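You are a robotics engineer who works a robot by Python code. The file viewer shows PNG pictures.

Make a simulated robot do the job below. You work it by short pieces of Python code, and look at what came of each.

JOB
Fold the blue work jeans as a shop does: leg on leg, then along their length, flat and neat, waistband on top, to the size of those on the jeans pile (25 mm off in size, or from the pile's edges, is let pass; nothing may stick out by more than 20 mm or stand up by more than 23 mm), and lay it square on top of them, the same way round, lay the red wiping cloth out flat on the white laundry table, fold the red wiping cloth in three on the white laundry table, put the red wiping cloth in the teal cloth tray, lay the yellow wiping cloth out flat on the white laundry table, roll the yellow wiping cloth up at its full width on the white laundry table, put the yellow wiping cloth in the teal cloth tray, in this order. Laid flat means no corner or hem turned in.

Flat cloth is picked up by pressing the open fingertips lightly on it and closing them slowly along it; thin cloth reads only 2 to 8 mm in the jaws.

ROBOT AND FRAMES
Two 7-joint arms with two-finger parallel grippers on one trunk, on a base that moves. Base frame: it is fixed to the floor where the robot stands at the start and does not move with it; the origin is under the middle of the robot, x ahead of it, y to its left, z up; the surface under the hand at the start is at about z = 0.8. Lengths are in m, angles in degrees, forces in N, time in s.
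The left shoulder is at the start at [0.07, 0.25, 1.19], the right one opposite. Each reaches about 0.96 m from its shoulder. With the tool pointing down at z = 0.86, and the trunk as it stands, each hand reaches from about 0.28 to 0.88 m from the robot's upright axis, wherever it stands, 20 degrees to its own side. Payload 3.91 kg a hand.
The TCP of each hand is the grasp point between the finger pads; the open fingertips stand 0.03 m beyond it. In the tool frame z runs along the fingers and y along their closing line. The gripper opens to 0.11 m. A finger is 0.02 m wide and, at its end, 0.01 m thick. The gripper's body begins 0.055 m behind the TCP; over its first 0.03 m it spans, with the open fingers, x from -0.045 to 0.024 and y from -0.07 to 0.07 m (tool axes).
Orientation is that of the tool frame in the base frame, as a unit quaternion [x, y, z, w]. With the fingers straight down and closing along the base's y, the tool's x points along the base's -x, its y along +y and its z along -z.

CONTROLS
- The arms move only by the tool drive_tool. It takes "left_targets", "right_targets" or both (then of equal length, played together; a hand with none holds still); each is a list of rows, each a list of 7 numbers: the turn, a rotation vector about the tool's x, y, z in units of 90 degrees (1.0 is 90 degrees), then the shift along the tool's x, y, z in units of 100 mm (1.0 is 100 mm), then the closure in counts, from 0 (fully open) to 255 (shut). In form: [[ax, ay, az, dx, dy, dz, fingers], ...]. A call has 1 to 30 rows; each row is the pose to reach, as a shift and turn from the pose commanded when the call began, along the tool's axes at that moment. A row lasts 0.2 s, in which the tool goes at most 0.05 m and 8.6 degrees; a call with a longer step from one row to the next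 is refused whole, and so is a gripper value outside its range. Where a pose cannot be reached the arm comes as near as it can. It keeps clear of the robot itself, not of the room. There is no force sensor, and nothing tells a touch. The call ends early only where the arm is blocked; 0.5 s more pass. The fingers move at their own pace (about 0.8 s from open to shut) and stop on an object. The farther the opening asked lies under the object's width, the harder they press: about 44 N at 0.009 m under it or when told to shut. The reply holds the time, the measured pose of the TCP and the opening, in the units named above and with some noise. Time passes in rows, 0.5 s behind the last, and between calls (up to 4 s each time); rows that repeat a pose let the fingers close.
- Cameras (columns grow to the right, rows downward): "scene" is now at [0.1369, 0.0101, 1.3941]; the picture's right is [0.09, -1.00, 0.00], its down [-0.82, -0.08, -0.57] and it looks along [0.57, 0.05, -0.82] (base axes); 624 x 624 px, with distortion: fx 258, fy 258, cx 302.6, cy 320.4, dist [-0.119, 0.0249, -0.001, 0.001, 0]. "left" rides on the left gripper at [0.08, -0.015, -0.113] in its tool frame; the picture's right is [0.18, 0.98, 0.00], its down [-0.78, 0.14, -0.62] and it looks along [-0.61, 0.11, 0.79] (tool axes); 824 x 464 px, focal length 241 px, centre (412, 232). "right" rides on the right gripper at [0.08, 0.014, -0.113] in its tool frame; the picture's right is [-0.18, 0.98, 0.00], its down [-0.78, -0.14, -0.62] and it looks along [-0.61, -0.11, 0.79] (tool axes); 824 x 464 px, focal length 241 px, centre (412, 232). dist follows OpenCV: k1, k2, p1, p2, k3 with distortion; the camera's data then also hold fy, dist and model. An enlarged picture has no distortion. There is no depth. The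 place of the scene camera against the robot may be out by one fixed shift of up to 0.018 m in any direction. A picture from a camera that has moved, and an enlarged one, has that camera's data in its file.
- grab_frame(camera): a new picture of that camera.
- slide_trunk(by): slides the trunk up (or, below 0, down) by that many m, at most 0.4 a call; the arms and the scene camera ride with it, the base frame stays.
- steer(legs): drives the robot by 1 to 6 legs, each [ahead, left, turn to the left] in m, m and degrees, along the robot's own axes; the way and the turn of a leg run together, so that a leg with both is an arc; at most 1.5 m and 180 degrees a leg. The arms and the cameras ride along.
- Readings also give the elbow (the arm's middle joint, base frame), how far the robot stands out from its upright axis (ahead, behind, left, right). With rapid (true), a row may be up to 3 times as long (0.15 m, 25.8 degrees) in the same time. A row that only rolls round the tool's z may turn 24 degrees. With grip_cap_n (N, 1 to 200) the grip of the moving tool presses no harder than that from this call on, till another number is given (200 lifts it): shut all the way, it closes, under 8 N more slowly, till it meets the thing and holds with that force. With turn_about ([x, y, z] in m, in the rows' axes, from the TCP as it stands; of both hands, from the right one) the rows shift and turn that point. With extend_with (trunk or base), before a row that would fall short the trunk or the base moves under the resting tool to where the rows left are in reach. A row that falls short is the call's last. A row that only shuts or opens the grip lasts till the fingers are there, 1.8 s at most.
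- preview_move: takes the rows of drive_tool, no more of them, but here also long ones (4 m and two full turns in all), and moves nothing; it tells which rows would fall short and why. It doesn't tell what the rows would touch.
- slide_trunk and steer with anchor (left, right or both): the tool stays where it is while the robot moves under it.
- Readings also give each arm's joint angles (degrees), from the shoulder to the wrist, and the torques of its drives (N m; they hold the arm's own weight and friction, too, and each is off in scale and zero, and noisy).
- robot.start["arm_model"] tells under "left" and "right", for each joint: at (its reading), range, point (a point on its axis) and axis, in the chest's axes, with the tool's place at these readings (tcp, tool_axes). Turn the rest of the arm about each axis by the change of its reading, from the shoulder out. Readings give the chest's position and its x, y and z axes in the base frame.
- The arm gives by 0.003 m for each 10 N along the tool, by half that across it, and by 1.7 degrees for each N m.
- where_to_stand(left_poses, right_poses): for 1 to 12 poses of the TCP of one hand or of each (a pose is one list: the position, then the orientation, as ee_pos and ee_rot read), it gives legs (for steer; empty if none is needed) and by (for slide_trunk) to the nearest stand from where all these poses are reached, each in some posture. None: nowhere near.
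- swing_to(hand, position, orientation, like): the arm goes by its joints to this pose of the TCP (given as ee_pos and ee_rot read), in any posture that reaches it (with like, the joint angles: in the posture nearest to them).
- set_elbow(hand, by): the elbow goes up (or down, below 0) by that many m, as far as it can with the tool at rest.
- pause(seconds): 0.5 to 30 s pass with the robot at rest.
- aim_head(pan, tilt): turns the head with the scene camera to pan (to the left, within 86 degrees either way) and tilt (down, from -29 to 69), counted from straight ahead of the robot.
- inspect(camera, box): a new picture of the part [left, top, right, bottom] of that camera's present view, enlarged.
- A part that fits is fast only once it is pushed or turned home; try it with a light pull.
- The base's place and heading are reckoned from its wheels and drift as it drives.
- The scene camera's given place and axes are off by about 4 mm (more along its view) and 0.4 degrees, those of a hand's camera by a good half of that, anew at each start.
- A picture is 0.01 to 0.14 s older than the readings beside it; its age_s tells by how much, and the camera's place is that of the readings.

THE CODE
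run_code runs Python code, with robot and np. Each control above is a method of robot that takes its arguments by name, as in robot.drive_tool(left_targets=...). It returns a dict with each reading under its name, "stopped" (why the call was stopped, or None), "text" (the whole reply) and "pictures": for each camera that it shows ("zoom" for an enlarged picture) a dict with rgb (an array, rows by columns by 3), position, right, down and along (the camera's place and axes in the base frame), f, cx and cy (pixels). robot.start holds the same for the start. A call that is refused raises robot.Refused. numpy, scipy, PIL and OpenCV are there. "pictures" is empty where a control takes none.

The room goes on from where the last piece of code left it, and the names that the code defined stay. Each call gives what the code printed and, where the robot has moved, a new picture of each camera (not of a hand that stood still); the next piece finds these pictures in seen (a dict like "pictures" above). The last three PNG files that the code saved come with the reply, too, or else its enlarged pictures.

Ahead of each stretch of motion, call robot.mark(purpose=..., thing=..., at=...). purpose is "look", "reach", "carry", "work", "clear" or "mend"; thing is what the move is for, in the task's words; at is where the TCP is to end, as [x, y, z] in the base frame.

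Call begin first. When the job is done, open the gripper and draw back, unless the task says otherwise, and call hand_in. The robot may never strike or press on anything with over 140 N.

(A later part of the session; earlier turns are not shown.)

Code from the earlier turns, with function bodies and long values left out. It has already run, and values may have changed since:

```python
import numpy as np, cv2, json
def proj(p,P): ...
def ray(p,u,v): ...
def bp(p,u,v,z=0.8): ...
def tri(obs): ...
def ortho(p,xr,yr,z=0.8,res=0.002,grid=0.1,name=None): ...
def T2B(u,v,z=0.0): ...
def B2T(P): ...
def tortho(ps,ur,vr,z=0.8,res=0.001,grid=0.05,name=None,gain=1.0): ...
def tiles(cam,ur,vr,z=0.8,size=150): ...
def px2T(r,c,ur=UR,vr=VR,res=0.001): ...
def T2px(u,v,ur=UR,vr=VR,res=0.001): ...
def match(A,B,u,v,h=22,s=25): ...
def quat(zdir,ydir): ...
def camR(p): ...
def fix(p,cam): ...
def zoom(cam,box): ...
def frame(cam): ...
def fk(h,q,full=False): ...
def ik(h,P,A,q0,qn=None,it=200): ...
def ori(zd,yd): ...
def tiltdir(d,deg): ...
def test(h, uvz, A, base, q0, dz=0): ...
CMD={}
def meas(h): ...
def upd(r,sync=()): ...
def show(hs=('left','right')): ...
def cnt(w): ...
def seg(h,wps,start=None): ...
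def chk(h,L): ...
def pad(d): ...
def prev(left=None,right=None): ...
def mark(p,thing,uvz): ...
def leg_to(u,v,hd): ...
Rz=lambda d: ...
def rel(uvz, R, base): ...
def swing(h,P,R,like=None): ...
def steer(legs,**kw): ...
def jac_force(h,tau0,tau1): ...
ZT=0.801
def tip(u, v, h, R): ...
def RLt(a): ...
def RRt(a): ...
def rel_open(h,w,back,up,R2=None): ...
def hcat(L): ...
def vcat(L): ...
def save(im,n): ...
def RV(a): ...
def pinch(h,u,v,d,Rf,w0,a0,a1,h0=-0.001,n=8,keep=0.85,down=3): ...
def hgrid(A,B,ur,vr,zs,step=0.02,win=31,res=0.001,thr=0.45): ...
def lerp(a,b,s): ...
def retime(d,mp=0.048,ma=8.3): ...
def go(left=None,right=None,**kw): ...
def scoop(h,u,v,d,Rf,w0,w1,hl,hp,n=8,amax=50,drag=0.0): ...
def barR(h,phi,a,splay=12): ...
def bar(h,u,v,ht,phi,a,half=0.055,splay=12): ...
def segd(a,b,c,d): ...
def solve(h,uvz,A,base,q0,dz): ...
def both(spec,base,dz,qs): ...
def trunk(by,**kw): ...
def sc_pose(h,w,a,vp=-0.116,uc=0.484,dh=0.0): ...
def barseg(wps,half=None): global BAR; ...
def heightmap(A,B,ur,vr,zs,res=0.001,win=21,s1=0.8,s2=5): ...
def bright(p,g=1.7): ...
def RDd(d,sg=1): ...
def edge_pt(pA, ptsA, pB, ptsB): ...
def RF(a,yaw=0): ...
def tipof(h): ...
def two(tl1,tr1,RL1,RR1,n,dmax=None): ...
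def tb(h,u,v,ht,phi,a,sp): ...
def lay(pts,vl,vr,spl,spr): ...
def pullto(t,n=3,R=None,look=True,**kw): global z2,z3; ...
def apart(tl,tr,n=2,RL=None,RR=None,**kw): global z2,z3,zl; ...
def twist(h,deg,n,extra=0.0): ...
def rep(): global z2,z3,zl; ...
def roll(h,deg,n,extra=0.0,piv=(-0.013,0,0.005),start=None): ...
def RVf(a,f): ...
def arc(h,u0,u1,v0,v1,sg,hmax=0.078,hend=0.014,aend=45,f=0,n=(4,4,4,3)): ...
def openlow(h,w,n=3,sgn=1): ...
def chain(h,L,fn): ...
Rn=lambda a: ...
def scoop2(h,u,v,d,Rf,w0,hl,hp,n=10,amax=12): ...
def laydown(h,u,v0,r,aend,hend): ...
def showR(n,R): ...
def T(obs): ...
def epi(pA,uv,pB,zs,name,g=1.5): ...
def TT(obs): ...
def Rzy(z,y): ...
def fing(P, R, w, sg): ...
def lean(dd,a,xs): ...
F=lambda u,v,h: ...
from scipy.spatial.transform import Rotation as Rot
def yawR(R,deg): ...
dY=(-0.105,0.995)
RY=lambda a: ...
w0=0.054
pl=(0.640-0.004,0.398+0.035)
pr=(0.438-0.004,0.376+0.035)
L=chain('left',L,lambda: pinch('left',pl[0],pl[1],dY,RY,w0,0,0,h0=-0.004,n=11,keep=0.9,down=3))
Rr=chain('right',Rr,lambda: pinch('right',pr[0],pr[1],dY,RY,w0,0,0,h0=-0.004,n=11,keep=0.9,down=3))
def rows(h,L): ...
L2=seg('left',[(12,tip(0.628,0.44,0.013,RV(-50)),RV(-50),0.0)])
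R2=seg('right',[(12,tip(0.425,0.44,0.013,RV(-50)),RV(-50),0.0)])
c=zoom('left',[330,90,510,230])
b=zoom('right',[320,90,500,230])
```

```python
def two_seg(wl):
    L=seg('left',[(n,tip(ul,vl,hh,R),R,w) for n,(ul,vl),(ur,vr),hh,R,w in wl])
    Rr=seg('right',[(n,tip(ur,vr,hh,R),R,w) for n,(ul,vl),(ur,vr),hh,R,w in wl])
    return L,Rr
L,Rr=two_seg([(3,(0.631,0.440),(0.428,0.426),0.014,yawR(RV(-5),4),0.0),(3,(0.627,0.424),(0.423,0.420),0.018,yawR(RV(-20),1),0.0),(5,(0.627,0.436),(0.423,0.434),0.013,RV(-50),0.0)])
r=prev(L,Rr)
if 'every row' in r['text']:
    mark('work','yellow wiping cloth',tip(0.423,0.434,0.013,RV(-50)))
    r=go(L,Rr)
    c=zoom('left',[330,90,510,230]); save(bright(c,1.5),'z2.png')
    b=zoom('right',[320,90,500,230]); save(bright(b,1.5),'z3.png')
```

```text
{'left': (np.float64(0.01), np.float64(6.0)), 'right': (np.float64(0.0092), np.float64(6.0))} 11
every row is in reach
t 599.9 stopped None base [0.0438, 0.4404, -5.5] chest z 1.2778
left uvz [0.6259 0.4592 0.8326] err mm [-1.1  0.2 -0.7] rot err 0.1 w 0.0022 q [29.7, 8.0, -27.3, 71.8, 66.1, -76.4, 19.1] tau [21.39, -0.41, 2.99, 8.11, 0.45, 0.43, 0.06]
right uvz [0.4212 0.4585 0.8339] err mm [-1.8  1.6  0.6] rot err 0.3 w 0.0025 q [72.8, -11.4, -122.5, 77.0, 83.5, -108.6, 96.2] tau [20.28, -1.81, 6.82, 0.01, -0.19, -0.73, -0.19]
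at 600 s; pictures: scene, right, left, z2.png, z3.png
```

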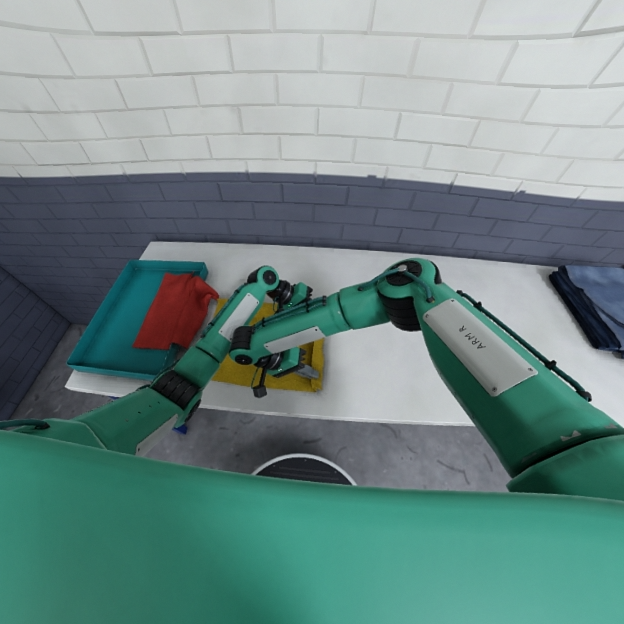

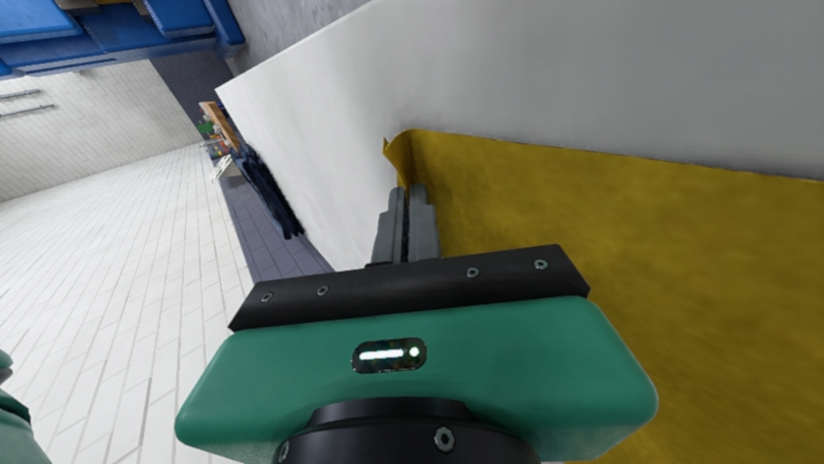

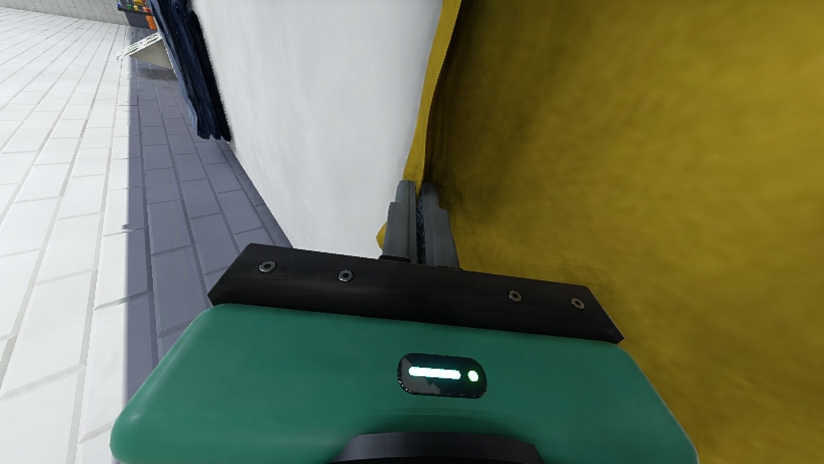

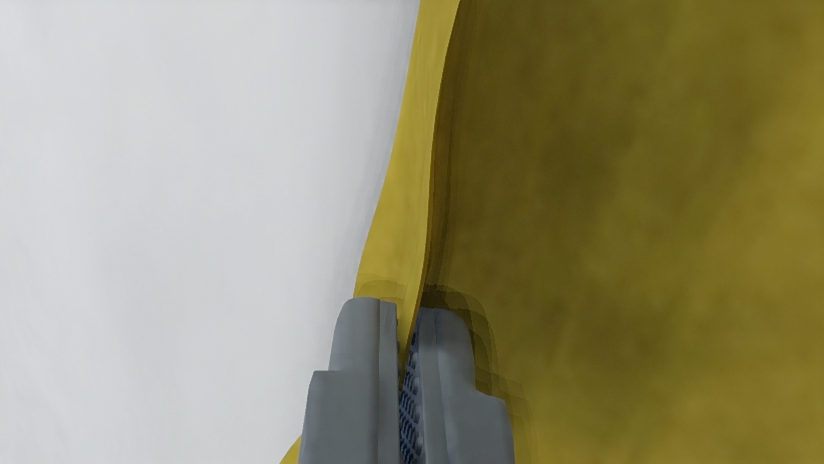

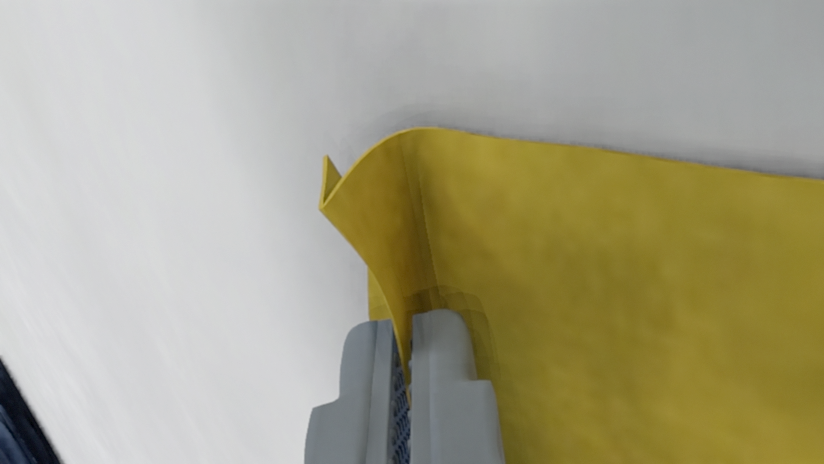

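```python
def onU(p,px,u0):
    A=np.array(B2T(bp(p,px[0],px[1],ZT))); C=np.array(B2T(np.array(p['position'])))
    t=(u0-C[0])/(A[0]-C[0]); q=C+t*(A-C); return np.round([q[1],q[2]-ZT],4)
print([np.round(B2T(bp(b,x,y,ZT+0.002)),3) for x,y in [(820,180),(600,148),(470,133)]])
u0=B2T(bp(b,470,133,ZT+0.002))[0]
for px in [(470,133),(420,128),(385,140),(350,172),(320,208),(326,155)]: print(px,onU(b,px,u0))
a=zoom('scene',[280,350,340,410]); save(bright(a,1.5),'z1.png')
```

```text
[array([0.379, 0.508, 0.803]), array([0.379, 0.475, 0.803]), array([0.38 , 0.446, 0.803])]
(470, 133) [0.4461 0.002 ]
(420, 128) [0.4337 0.003 ]
(385, 140) [0.4323 0.0102]
(350, 172) [0.4403 0.024 ]
(320, 208) [0.4496 0.0365]
(326, 155) [0.4274 0.0201]
at 600 s; pictures: z1.png
```

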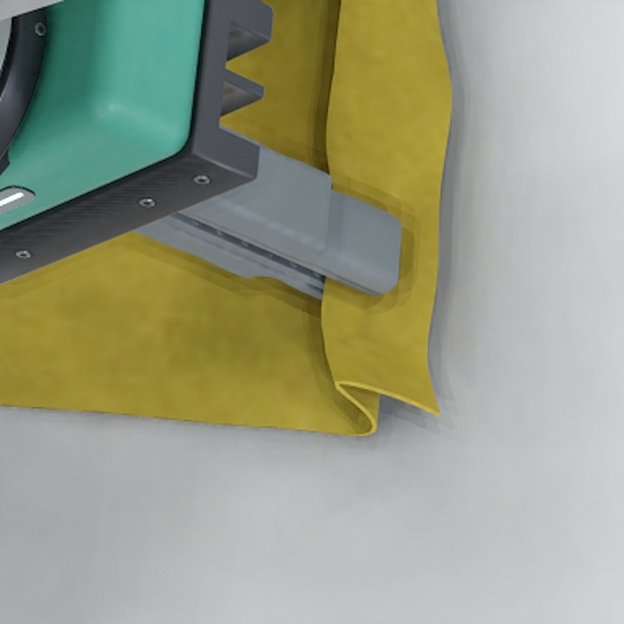

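```python
Rm=RV(-50)
Rr=openlow('right',0.016,2)
Rr=chain('right',Rr,lambda: seg('right',[(3,tip(0.423,0.474,0.026,Rm),Rm,0.016),(3,tip(0.423,0.47,0.06,RV(-28)),RV(-28),0.025),(7,tip(0.423,0.385,0.05,RV(30)),RV(30),0.035)]))
r=prev(None,Rr)
if 'every row' in r['text']:
    mark('reach','yellow wiping cloth',tip(0.423,0.385,0.05,RV(30)))
    r=go(None,Rr)
    a=zoom('scene',[280,345,345,410]); save(bright(a,1.5),'z1.png')
    b=zoom('right',[380,40,600,230]); save(bright(b,1.5),'z3.png')
```

```text
{'right': (np.float64(0.024), np.float64(8.3))} 15
right hand would fall short: row 3, 4, 5, 6 (row 3: the arm would meet the other arm; short by 0.017 m and 0.0 degrees; another posture of the arm reaches the last pose; with extend_with the robot looks for a place from which the rows are in reach)
at 600 s; pictures: scene
```

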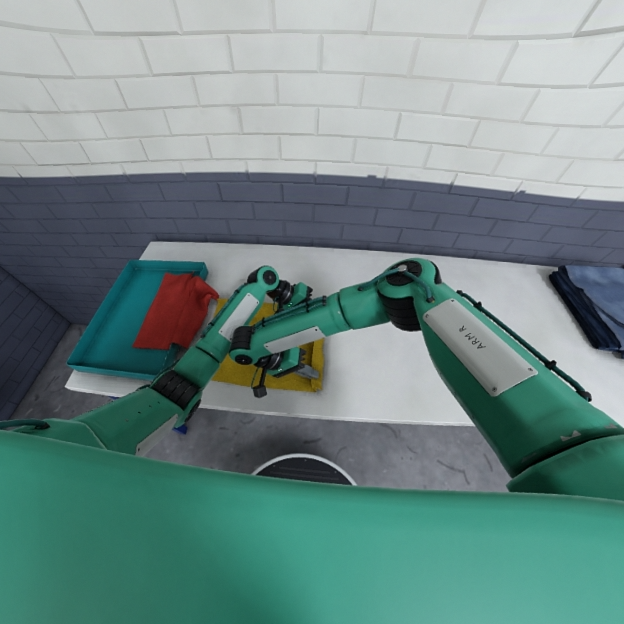

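```python
Rr=openlow('right',0.016,2)
Rr=chain('right',Rr,lambda: seg('right',[(4,tip(0.355,0.442,0.019,RVf(-46,6)),RVf(-46,6),0.016),(9,tip(0.352,0.405,0.035,RVf(28,0)),RVf(28,0),0.035)]))
r=prev(None,Rr)
```

```text
{'right': (np.float64(0.0247), np.float64(8.2))} 15
every row is in reach
at 600 s; pictures: scene
```

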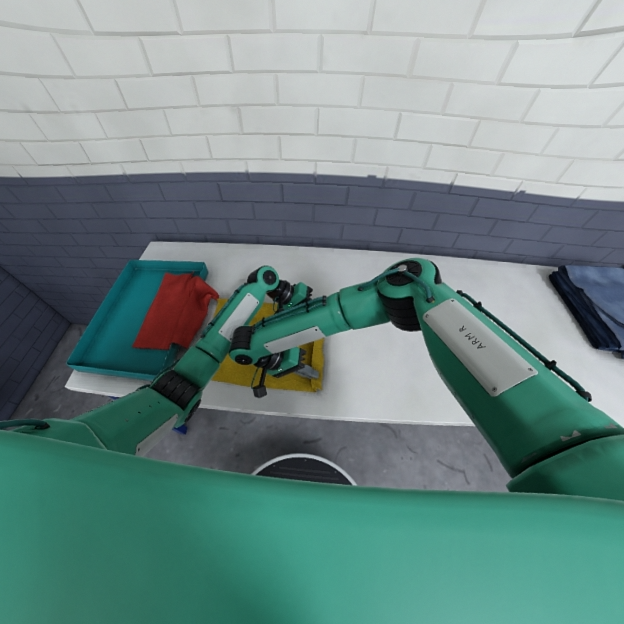

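```python
Rr=openlow('right',0.022,2)
Rr=chain('right',Rr,lambda: seg('right',[(4,tip(0.355,0.436,0.0235,RVf(-46,5)),RVf(-46,5),0.022),(9,tip(0.356,0.40,0.035,RVf(28,0)),RVf(28,0),0.035)]))
r=prev(None,Rr)
if 'every row' in r['text']:
    mark('reach','yellow wiping cloth',tip(0.356,0.40,0.035,RVf(28,0)))
    r=go(None,Rr)
    a=zoom('scene',[275,335,345,405]); save(bright(a,1.5),'z1.png')
    b=zoom('right',[340,120,540,260]); save(bright(b,1.5),'z3.png')
```

```text
{'right': (np.float64(0.0244), np.float64(8.2))} 15
every row is in reach
t 603.6 stopped None base [0.0438, 0.4404, -5.5] chest z 1.2788
right uvz [0.3565 0.3871 0.8627] err mm [0.5 1.2 0.2] rot err 0.3 w 0.0353 q [69.8, 40.0, -113.5, 125.2, 51.5, -43.5, 96.4] tau [17.48, 2.97, 6.58, 3.28, -0.26, 0.15, -0.07]
at 604 s; pictures: scene, right, z1.png, z3.png
```

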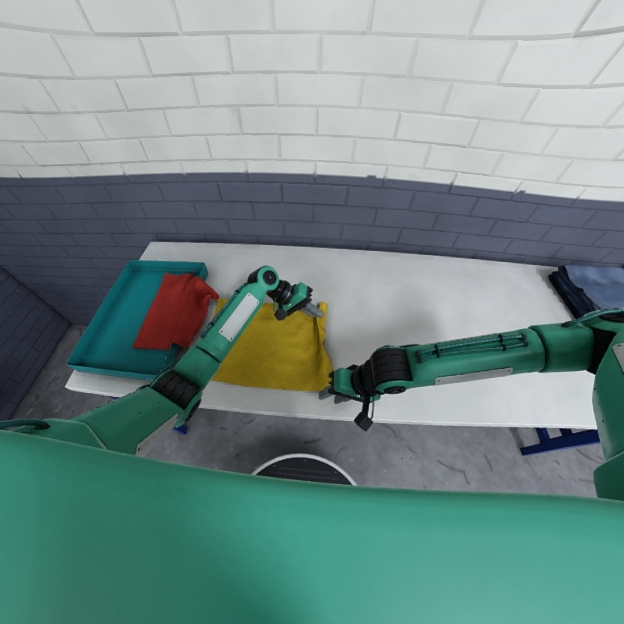

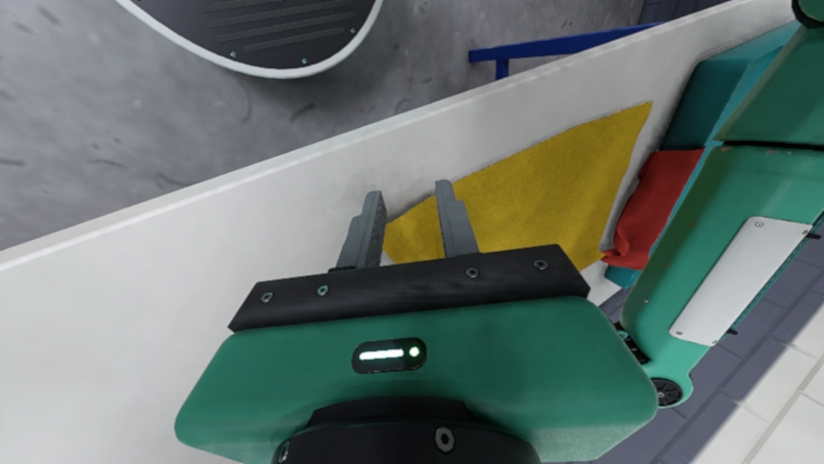

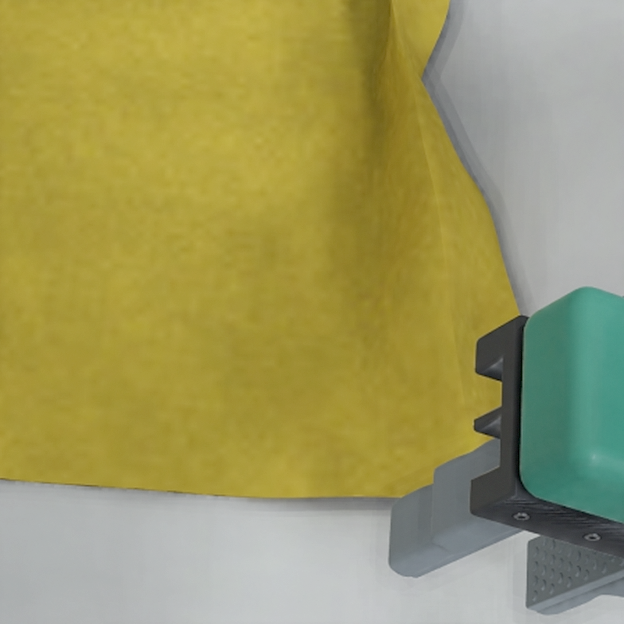

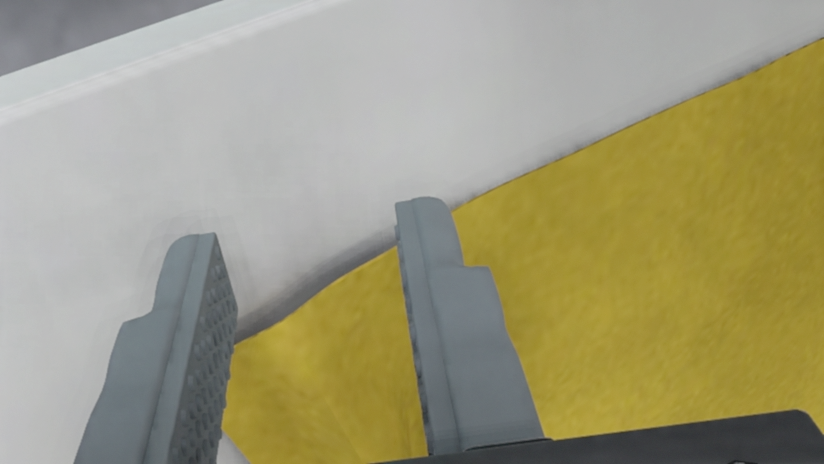

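```python
im=tiles('scene',(0.33,0.73),(0.33,0.63),ZT,60)
save(tortho(im,(0.33,0.73),(0.33,0.63),ZT+0.002,0.0005,0.025,None,1.4),'o.png')
RLl=RV(-30)
L=seg('left',[(6,tip(0.620,0.435,0.075,RLl),RLl,0.0)])
Rr=seg('right',[(6,tip(0.44,0.345,0.035,RV(38)),RV(38),0.035)])
r=prev(L,Rr)
```

```text
{'left': (np.float64(0.0116), np.float64(3.3)), 'right': (np.float64(0.0172), np.float64(1.7))} 6
every row is in reach
at 604 s; pictures: scene, o.png
```

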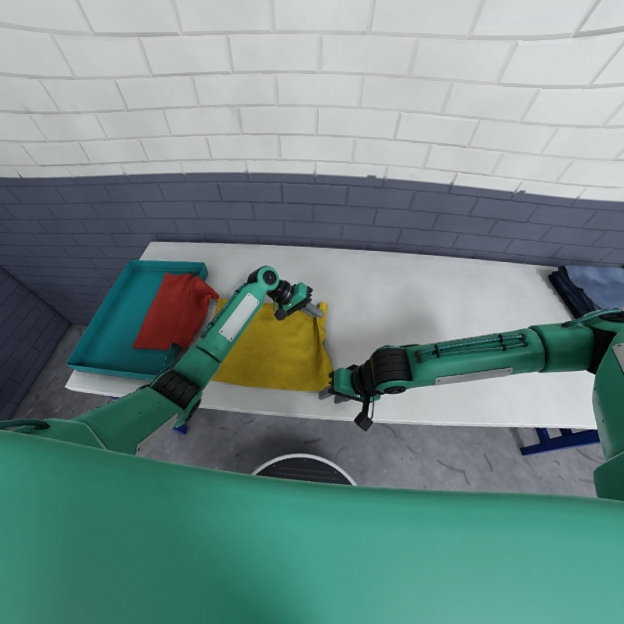

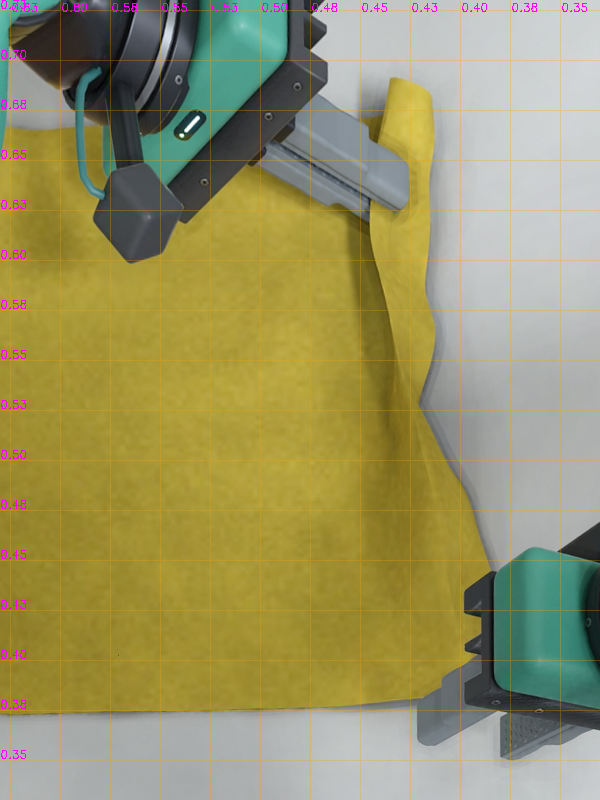

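```python
RLl=RV(-35)
L=seg('left',[(7,tip(0.615,0.425,0.085,RLl),RLl,0.0)])
Rr=seg('right',[(3,tip(0.385,0.345,0.04,RV(34)),RV(34),0.035),(4,tip(0.475,0.345,0.028,RV(42)),RV(42),0.04)])
r=prev(L,Rr)
if 'every row' in r['text']:
    mark('reach','yellow wiping cloth',tip(0.475,0.345,0.028,RV(42)))
    r=go(L,Rr)
    a=zoom('scene',[270,285,380,395]); save(bright(a,1.5),'z1.png')
    b=zoom('right',[380,60,620,260]); save(bright(b,1.5),'z3.png')
```

```text
{'left': (np.float64(0.0114), np.float64(2.1)), 'right': (np.float64(0.029), np.float64(2.0))} 7
every row is in reach
t 605.9 stopped None base [0.0438, 0.4404, -5.5] chest z 1.2787
left uvz [0.6153 0.4395 0.911 ] err mm [ 0.3 -2.7  0.4] rot err 0.1 w 0.0022 q [35.6, 8.7, -34.1, 83.8, 55.2, -87.5, 38.3] tau [21.25, -0.32, 4.42, 8.22, 0.3, 0.39, 0.04]
right uvz [0.4746 0.3273 0.85  ] err mm [-0.4  2.3 -1.3] rot err 0.4 w 0.0391 q [74.5, 46.9, -116.0, 106.6, 104.2, -22.9, 38.3] tau [19.78, 3.01, 6.96, 1.17, -0.03, 0.27, 0.0]
at 606 s; pictures: scene, right, left, z1.png, z3.png
```

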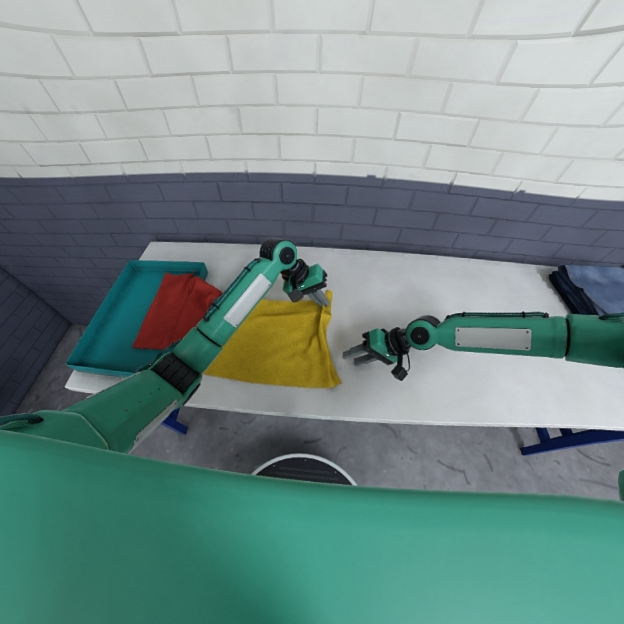

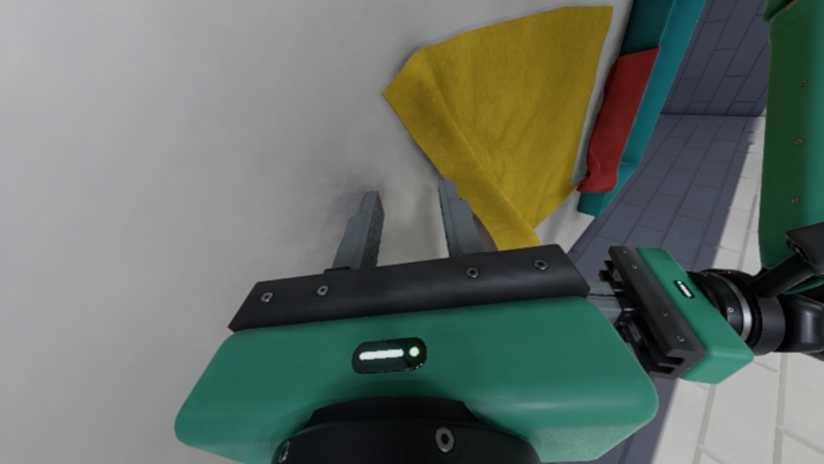

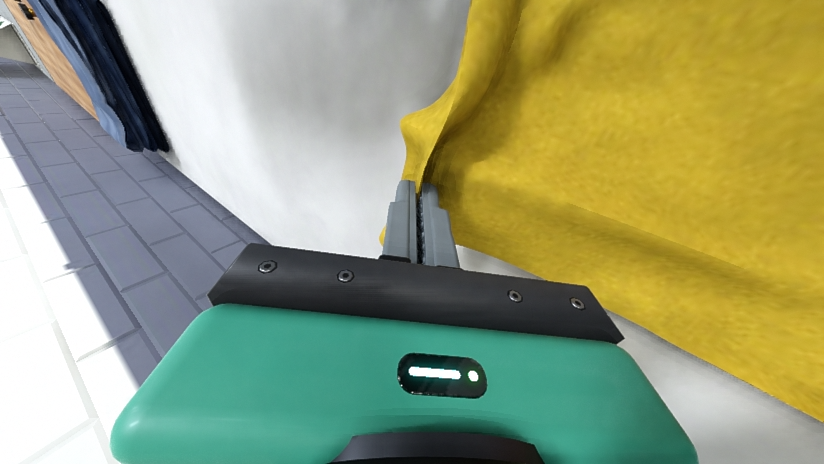

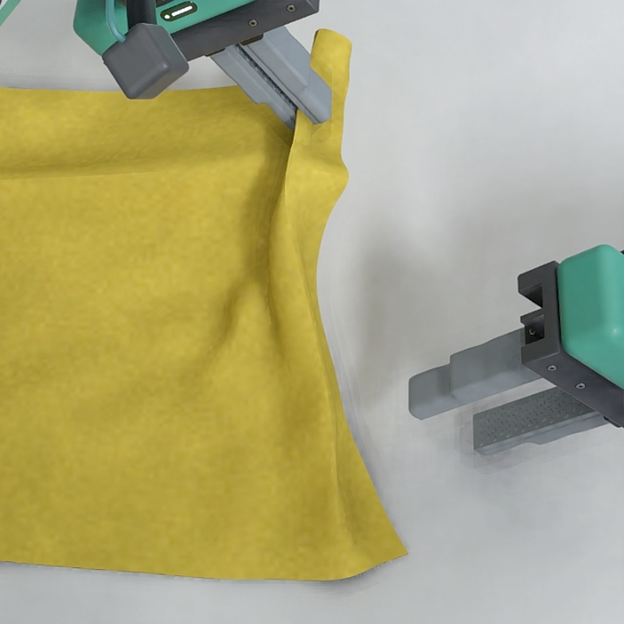

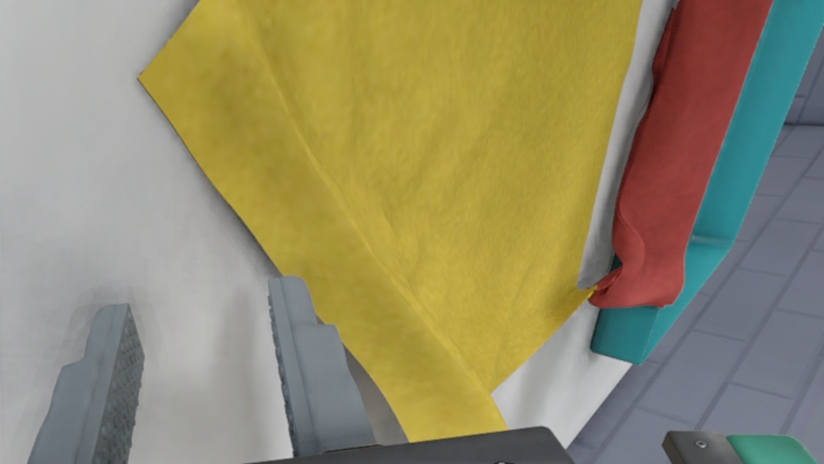

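```python
eb=[(138,75),(175,130),(215,185),(250,230),(280,275),(345,345),(380,392),(409,441)]
print('C',TT([(a,408,552),(b,138,75)]))
for p in [(392,524),(372,480),(354,445),(342,400),(330,350),(320,305),(317,265),(325,225)]: print(p,edge_pt(a,[p],b,eb))
```

```text
C (array([0.4113, 0.3587, 0.    ]), np.float64(0.0007))
(392, 524) [(array([0.425, 0.366, 0.8  ]), 0.0)]
(372, 480) [(array([0.446, 0.377, 0.802]), 0.0001)]
(354, 445) [(array([0.463, 0.387, 0.804]), 0.0001)]
(342, 400) [(array([0.485, 0.395, 0.811]), 0.0)]
(330, 350) [(array([0.506, 0.403, 0.824]), 0.0002)]
(320, 305) [(array([0.526, 0.41 , 0.835]), 0.0001)]
(317, 265) [(array([0.543, 0.413, 0.846]), 0.0002)]
(325, 225) [(array([0.559, 0.411, 0.857]), 0.0023)]
at 606 s; pictures: none, as the robot has not moved
```

```python
Re=RV(55); we=0.07
G=lambda u,v,h,R=Re,w=we: fing((u,v,h),R,w,-1)
Rr=seg('right',[(3,G(0.515,0.385,0.0065),Re,we),(3,G(0.522,0.432,0.0065),Re,we)])
Rr=chain('right',Rr,lambda: seg('right',[(3,G(0.488,0.424,0.0065),Re,we),(3,G(0.455,0.410,0.0065),Re,we)]))
r=prev(None,Rr)
if 'every row' in r['text']:
    mark('reach','yellow wiping cloth',G(0.455,0.410,0.0065))
    r=go(None,Rr)
    a=zoom('scene',[280,315,370,405]); save(bright(a,1.5),'z1.png')
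    b=zoom('right',[280,90,480,250]); save(bright(b,1.5),'z3.png')
```

```text
{'right': (np.float64(0.0276), np.float64(4.3))} 12
every row is in reach
t 608.9 stopped None base [0.0438, 0.4404, -5.5] chest z 1.2783
right uvz [0.4533 0.4095 0.8583] err mm [-1.7  1.1  0.8] rot err 0.3 w 0.0702 q [65.5, 41.6, -108.8, 106.1, 112.4, -15.3, 29.5] tau [18.27, 3.33, 7.5, 2.08, 0.0, 0.13, -0.21]
at 609 s; pictures: scene, right, z1.png, z3.png
```

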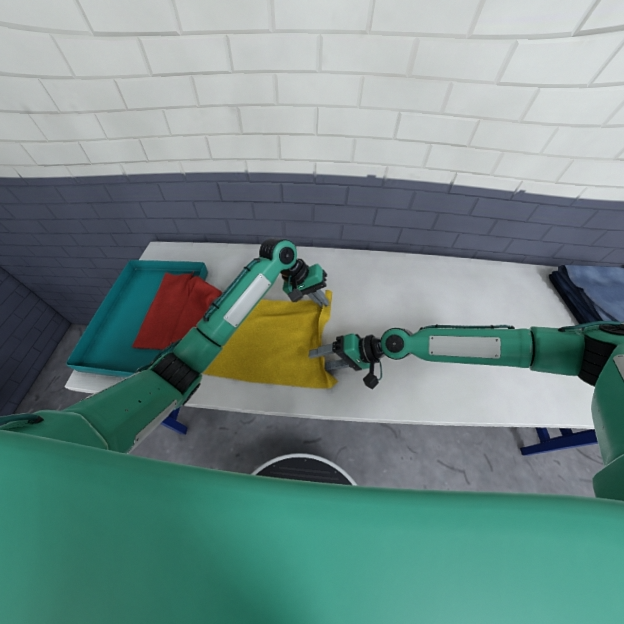

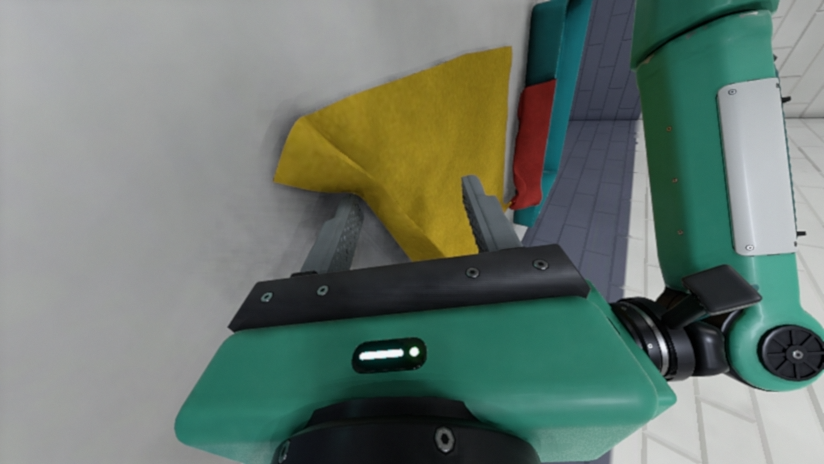

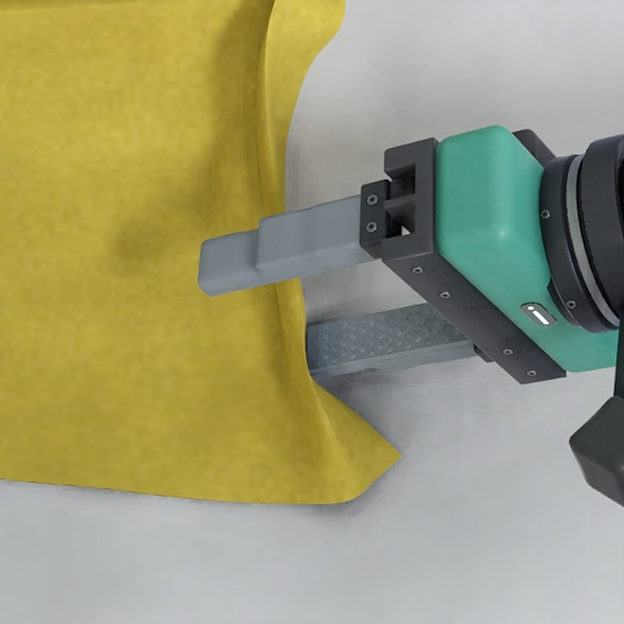

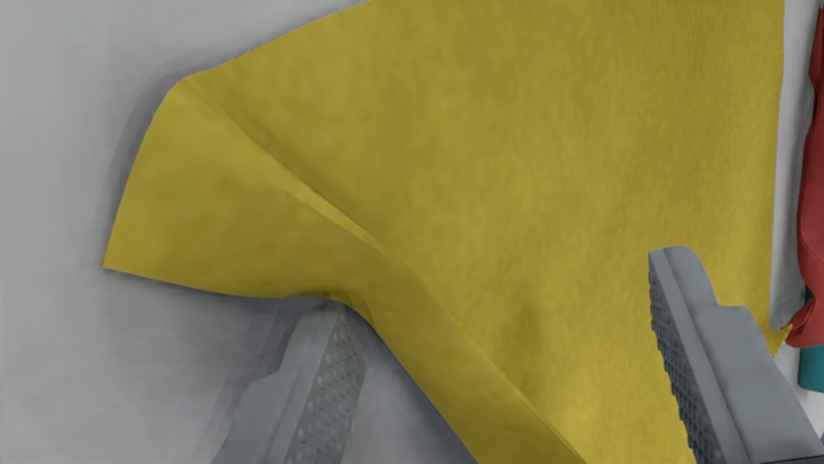

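```python
Rr=seg('right',[(2,G(0.49,0.412,0.0065),Re,we),(2,G(0.524,0.425,0.0065),Re,we),(2,G(0.527,0.444,0.0075),Re,we)])
Rr=chain('right',Rr,lambda: seg('right',[(2,G(0.527,0.440,0.024),Re,we),(3,G(0.525,0.416,0.046),Re,we)]))
r=prev(None,Rr)
if 'every row' in r['text']:
    mark('mend','yellow wiping cloth',G(0.525,0.416,0.046))
    r=go(None,Rr)
    a=zoom('scene',[280,295,380,395]); save(bright(a,1.5),'z1.png')
    b=zoom('right',[280,90,480,250]); save(bright(b,1.5),'z3.png')
```

```text
{'right': (np.float64(0.0212), 0)} 11
every row is in reach
t 611.6 stopped None base [0.0438, 0.4404, -5.5] chest z 1.2787
right uvz [0.5251 0.4157 0.8973] err mm [0.1 1.3 0.3] rot err 0.3 w 0.0702 q [67.6, 39.4, -101.3, 99.1, 119.4, -24.9, 26.2] tau [20.69, 2.3, 8.72, 1.95, 0.17, 0.15, -0.18]
at 612 s; pictures: scene, right, z1.png, z3.png
```

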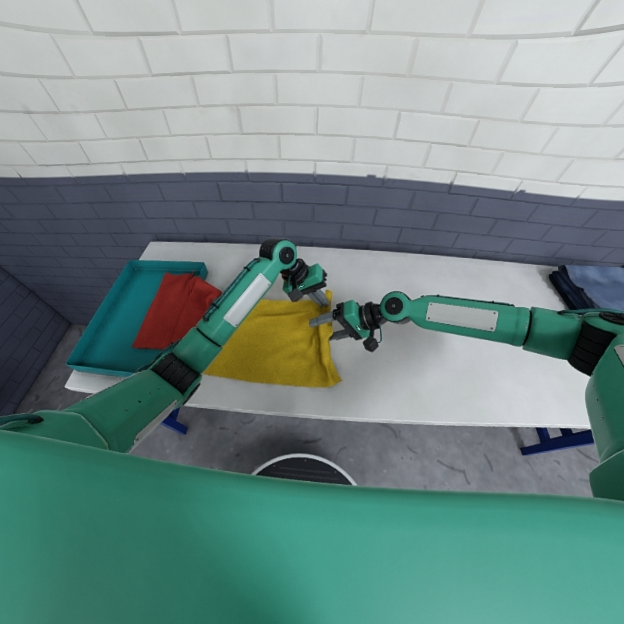

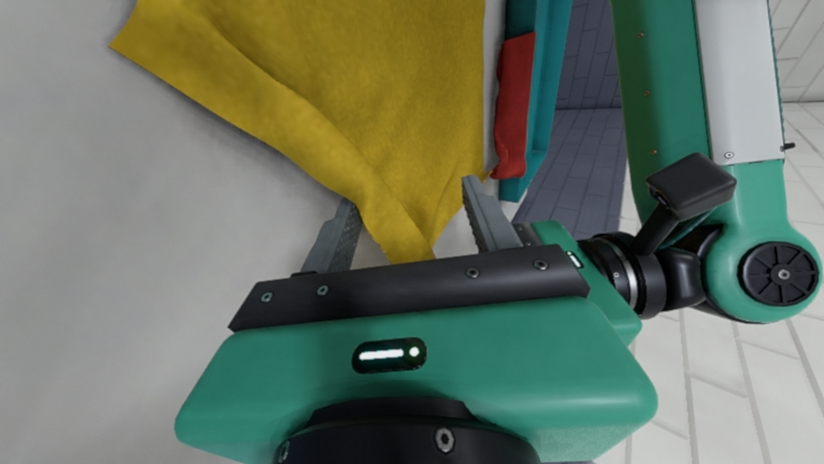

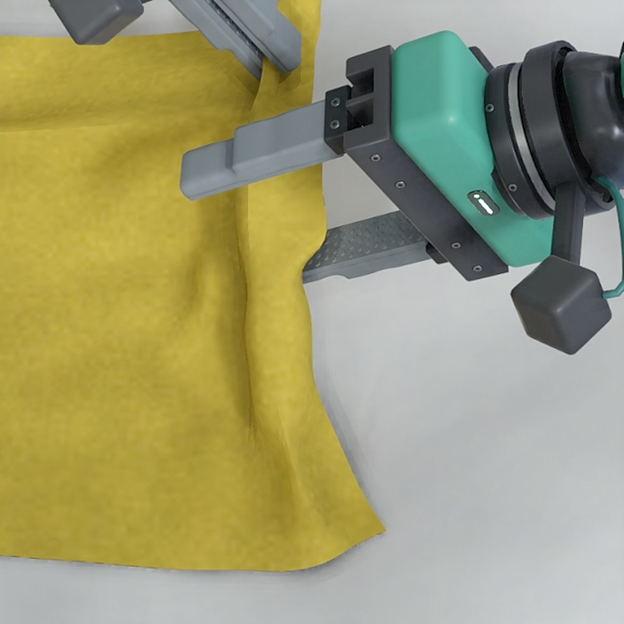

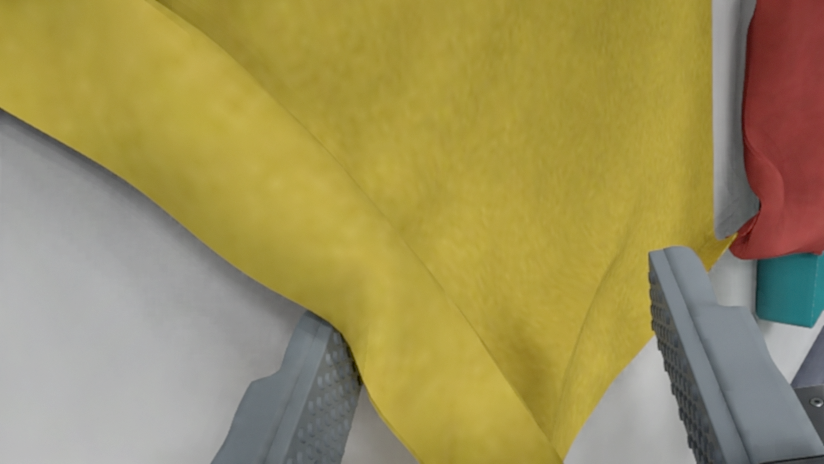

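```python
RLl2=RV(-45)
L=seg('left',[(5,tip(0.600,0.435,0.13,RLl2),RLl2,0.0)])
Re2=RVf(58,10); we=0.07
G=lambda u,v,h,R=Re2,w=we: fing((u,v,h),R,w,-1)
Rr=seg('right',[(2,G(0.522,0.400,0.022),Re2,we),(3,G(0.487,0.385,0.009),Re2,we)])
r=prev(L,Rr)
if 'every row' in r['text']:
    mark('mend','yellow wiping cloth',G(0.487,0.385,0.009))
    r=go(L,Rr)
    a=zoom('scene',[275,295,375,395]); save(bright(a,1.5),'z1.png')
    b=zoom('right',[280,60,520,260]); save(bright(b,1.5),'z3.png')
```

```text
{'left': (np.float64(0.0093), np.float64(2.0)), 'right': (np.float64(0.0178), np.float64(5.2))} 5
every row is in reach
t 613.0 stopped None base [0.0438, 0.4404, -5.5] chest z 1.2787
left uvz [0.5991 0.4566 0.9523] err mm [-0.9  0.3  0.1] rot err 0.6 w 0.0022 q [32.7, 10.5, -28.1, 90.4, 62.7, -88.0, 38.2] tau [21.53, -0.61, 4.08, 7.47, 0.41, 0.53, 0.07]
right uvz [0.4803 0.3823 0.8595] err mm [-1.5  1.2 -0.1] rot err 0.2 w 0.0702 q [62.9, 45.7, -106.8, 106.5, 110.7, -7.3, 28.1] tau [17.4, 4.35, 7.45, 2.2, -0.08, 0.1, -0.14]
at 614 s; pictures: scene, right, left, z1.png, z3.png
```

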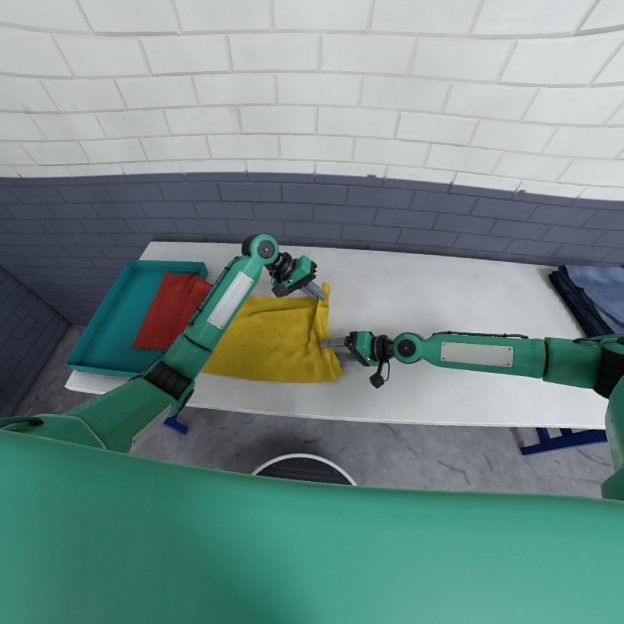

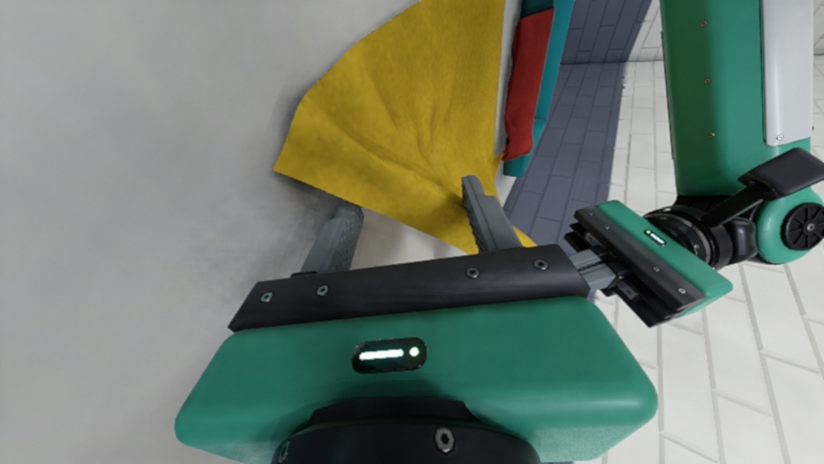

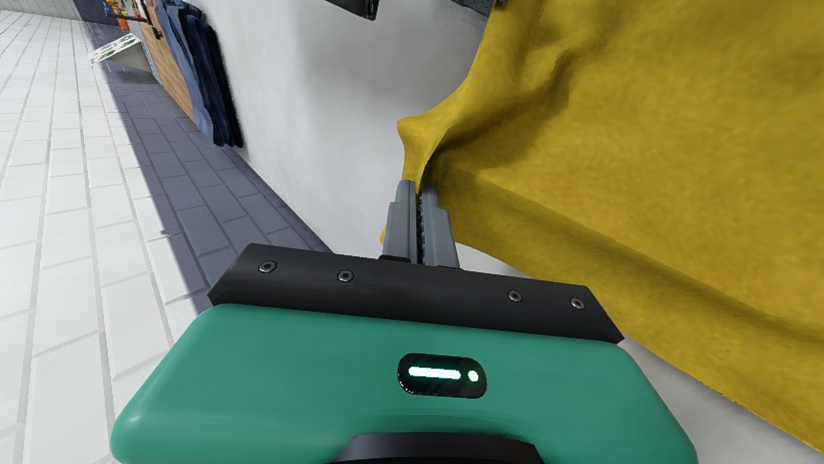

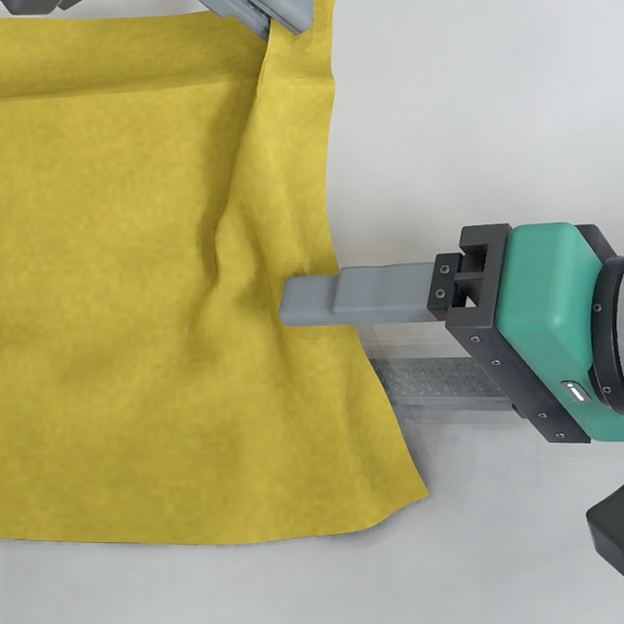

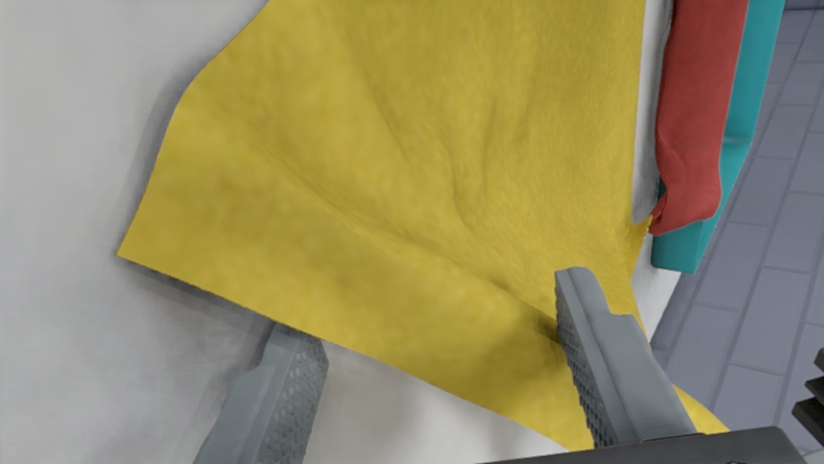

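```python
eb=[(118,254),(200,289),(275,321),(330,342),(400,371),(470,401),(530,428),(570,450)]
print('C',TT([(a,428,494),(b,118,254)]))
for p in [(415,462),(400,425),(385,390),(370,358),(358,330),(337,262),(328,215)]: print(p,edge_pt(a,[p],b,eb))
```

```text
C (array([0.4356, 0.3545, 0.0014]), np.float64(0.0012))
(415, 462) [(array([0.447, 0.361, 0.806]), 0.0001)]
(400, 425) [(array([0.461, 0.369, 0.816]), 0.0001)]
(385, 390) [(array([0.474, 0.377, 0.824]), 0.0)]
(370, 358) [(array([0.486, 0.385, 0.831]), 0.0001)]
(358, 330) [(array([0.496, 0.392, 0.836]), 0.0)]
(337, 262) [(array([0.519, 0.404, 0.858]), 0.0)]
(328, 215) [(array([0.532, 0.41 , 0.875]), 0.0)]
at 614 s; pictures: none, as the robot has not moved
```

```python
Re3=yawR(RVf(58,10),10)
G=lambda u,v,h,R=Re3,w=we: fing((u,v,h),R,w,-1)
Rr=seg('right',[(1,G(0.494,0.390,0.0065,Re2),Re2,we),(3,G(0.492,0.414,0.0065),Re3,we)])
Rr=chain('right',Rr,lambda: seg('right',[(2,G(0.493,0.408,0.022),Re3,we),(2,G(0.494,0.400,0.036,Re3,0.05),Re3,0.05)]))
r=prev(None,Rr)
if 'every row' in r['text']:
    mark('reach','yellow wiping cloth',G(0.494,0.400,0.036))
    r=go(None,Rr)
    a=zoom('scene',[275,295,375,395]); save(bright(a,1.5),'z1.png')
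    b=zoom('right',[280,90,480,250]); save(bright(b,1.5),'z3.png')
```

```text
{'right': (np.float64(0.0096), np.float64(3.3))} 8
every row is in reach
t 615.5 stopped None base [0.0438, 0.4404, -5.5] chest z 1.2792
right uvz [0.4894 0.391  0.8781] err mm [-1.1  1.   0. ] rot err 0.4 w 0.0501 q [58.1, 44.9, -95.2, 103.0, 118.4, -23.4, 14.8] tau [18.19, 4.66, 7.66, 3.18, 0.19, 0.06, -0.17]
at 616 s; pictures: scene, right, z1.png, z3.png
```

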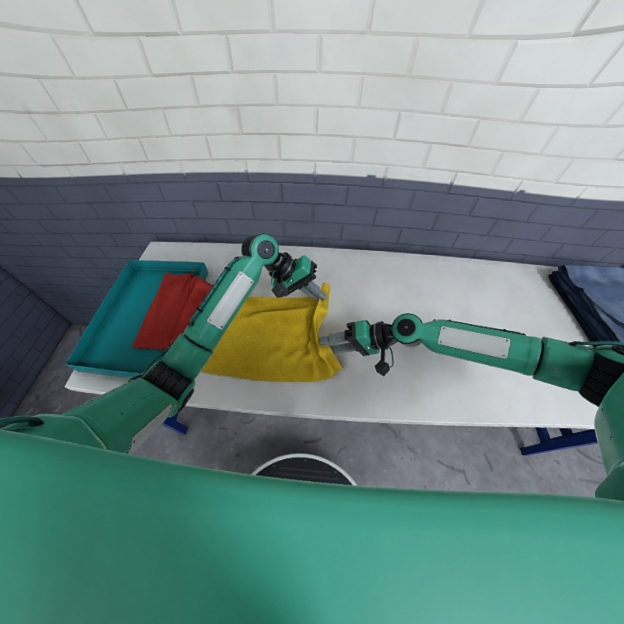

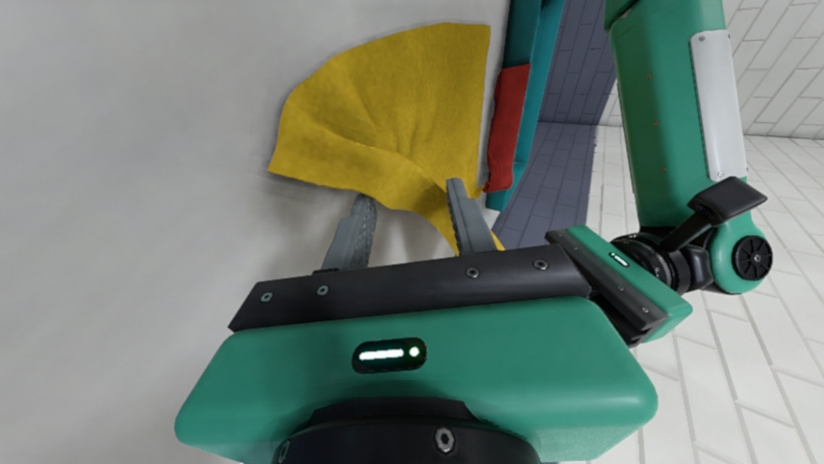

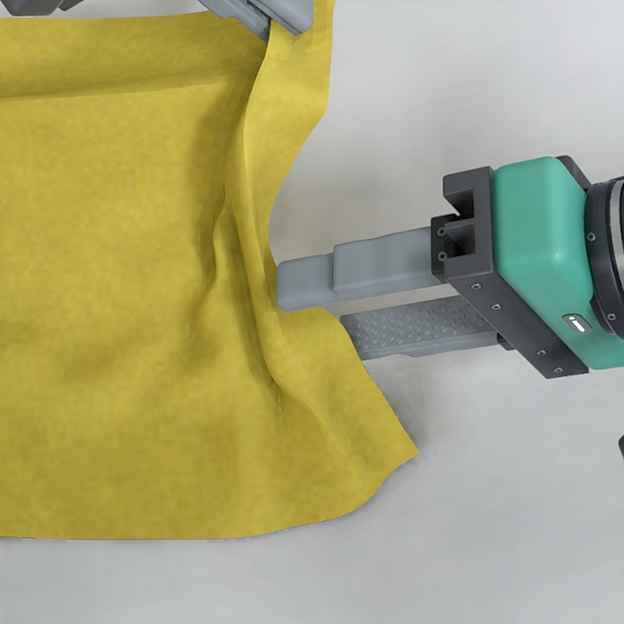

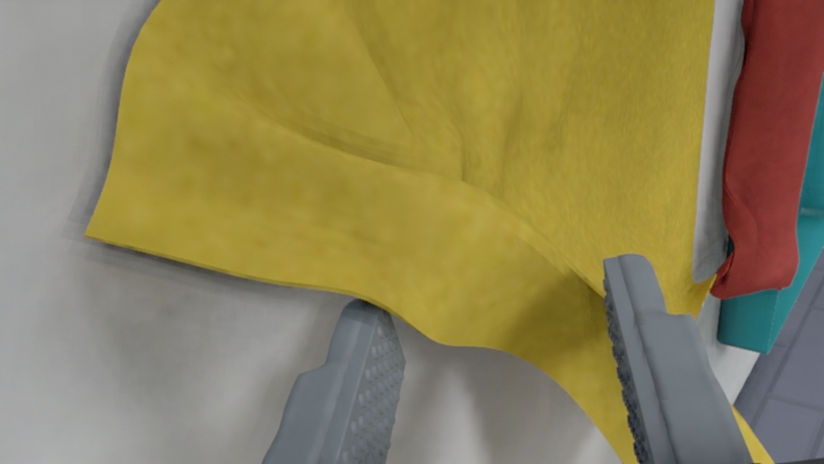

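```python
eb=[(86,237),(160,256),(250,281),(330,291),(365,299),(400,317),(437,343),(470,347),(510,353),(560,385),(600,430),(620,463)]
print('C',TT([(a,419,452),(b,86,237)]))
for p in [(405,432),(385,400),(368,372),(355,345),(340,320),(310,310),(272,255),(270,215),(285,175)]: print(p,edge_pt(a,[p],b,eb))
print(tipof('right'))
```

```text
C (array([0.4551, 0.3594, 0.0043]), np.float64(0.0016))
(405, 432) [(array([0.462, 0.366, 0.807]), 0.0)]
(385, 400) [(array([0.471, 0.377, 0.82 ]), 0.0001)]
(368, 372) [(array([0.475, 0.386, 0.837]), 0.0001)]
(355, 345) [(array([0.482, 0.394, 0.848]), 0.0)]
(340, 320) [(array([0.493, 0.401, 0.851]), 0.0)]
(310, 310) [(array([0.503, 0.414, 0.839]), 0.0001)]
(272, 255) [(array([0.52 , 0.434, 0.857]), 0.0)]
(270, 215) [(array([0.532, 0.436, 0.872]), 0.0001)]
(285, 175) [(array([0.544, 0.431, 0.887]), 0.0006)]
[0.49123941 0.41565606 0.86244144]
at 616 s; pictures: none, as the robot has not moved
```

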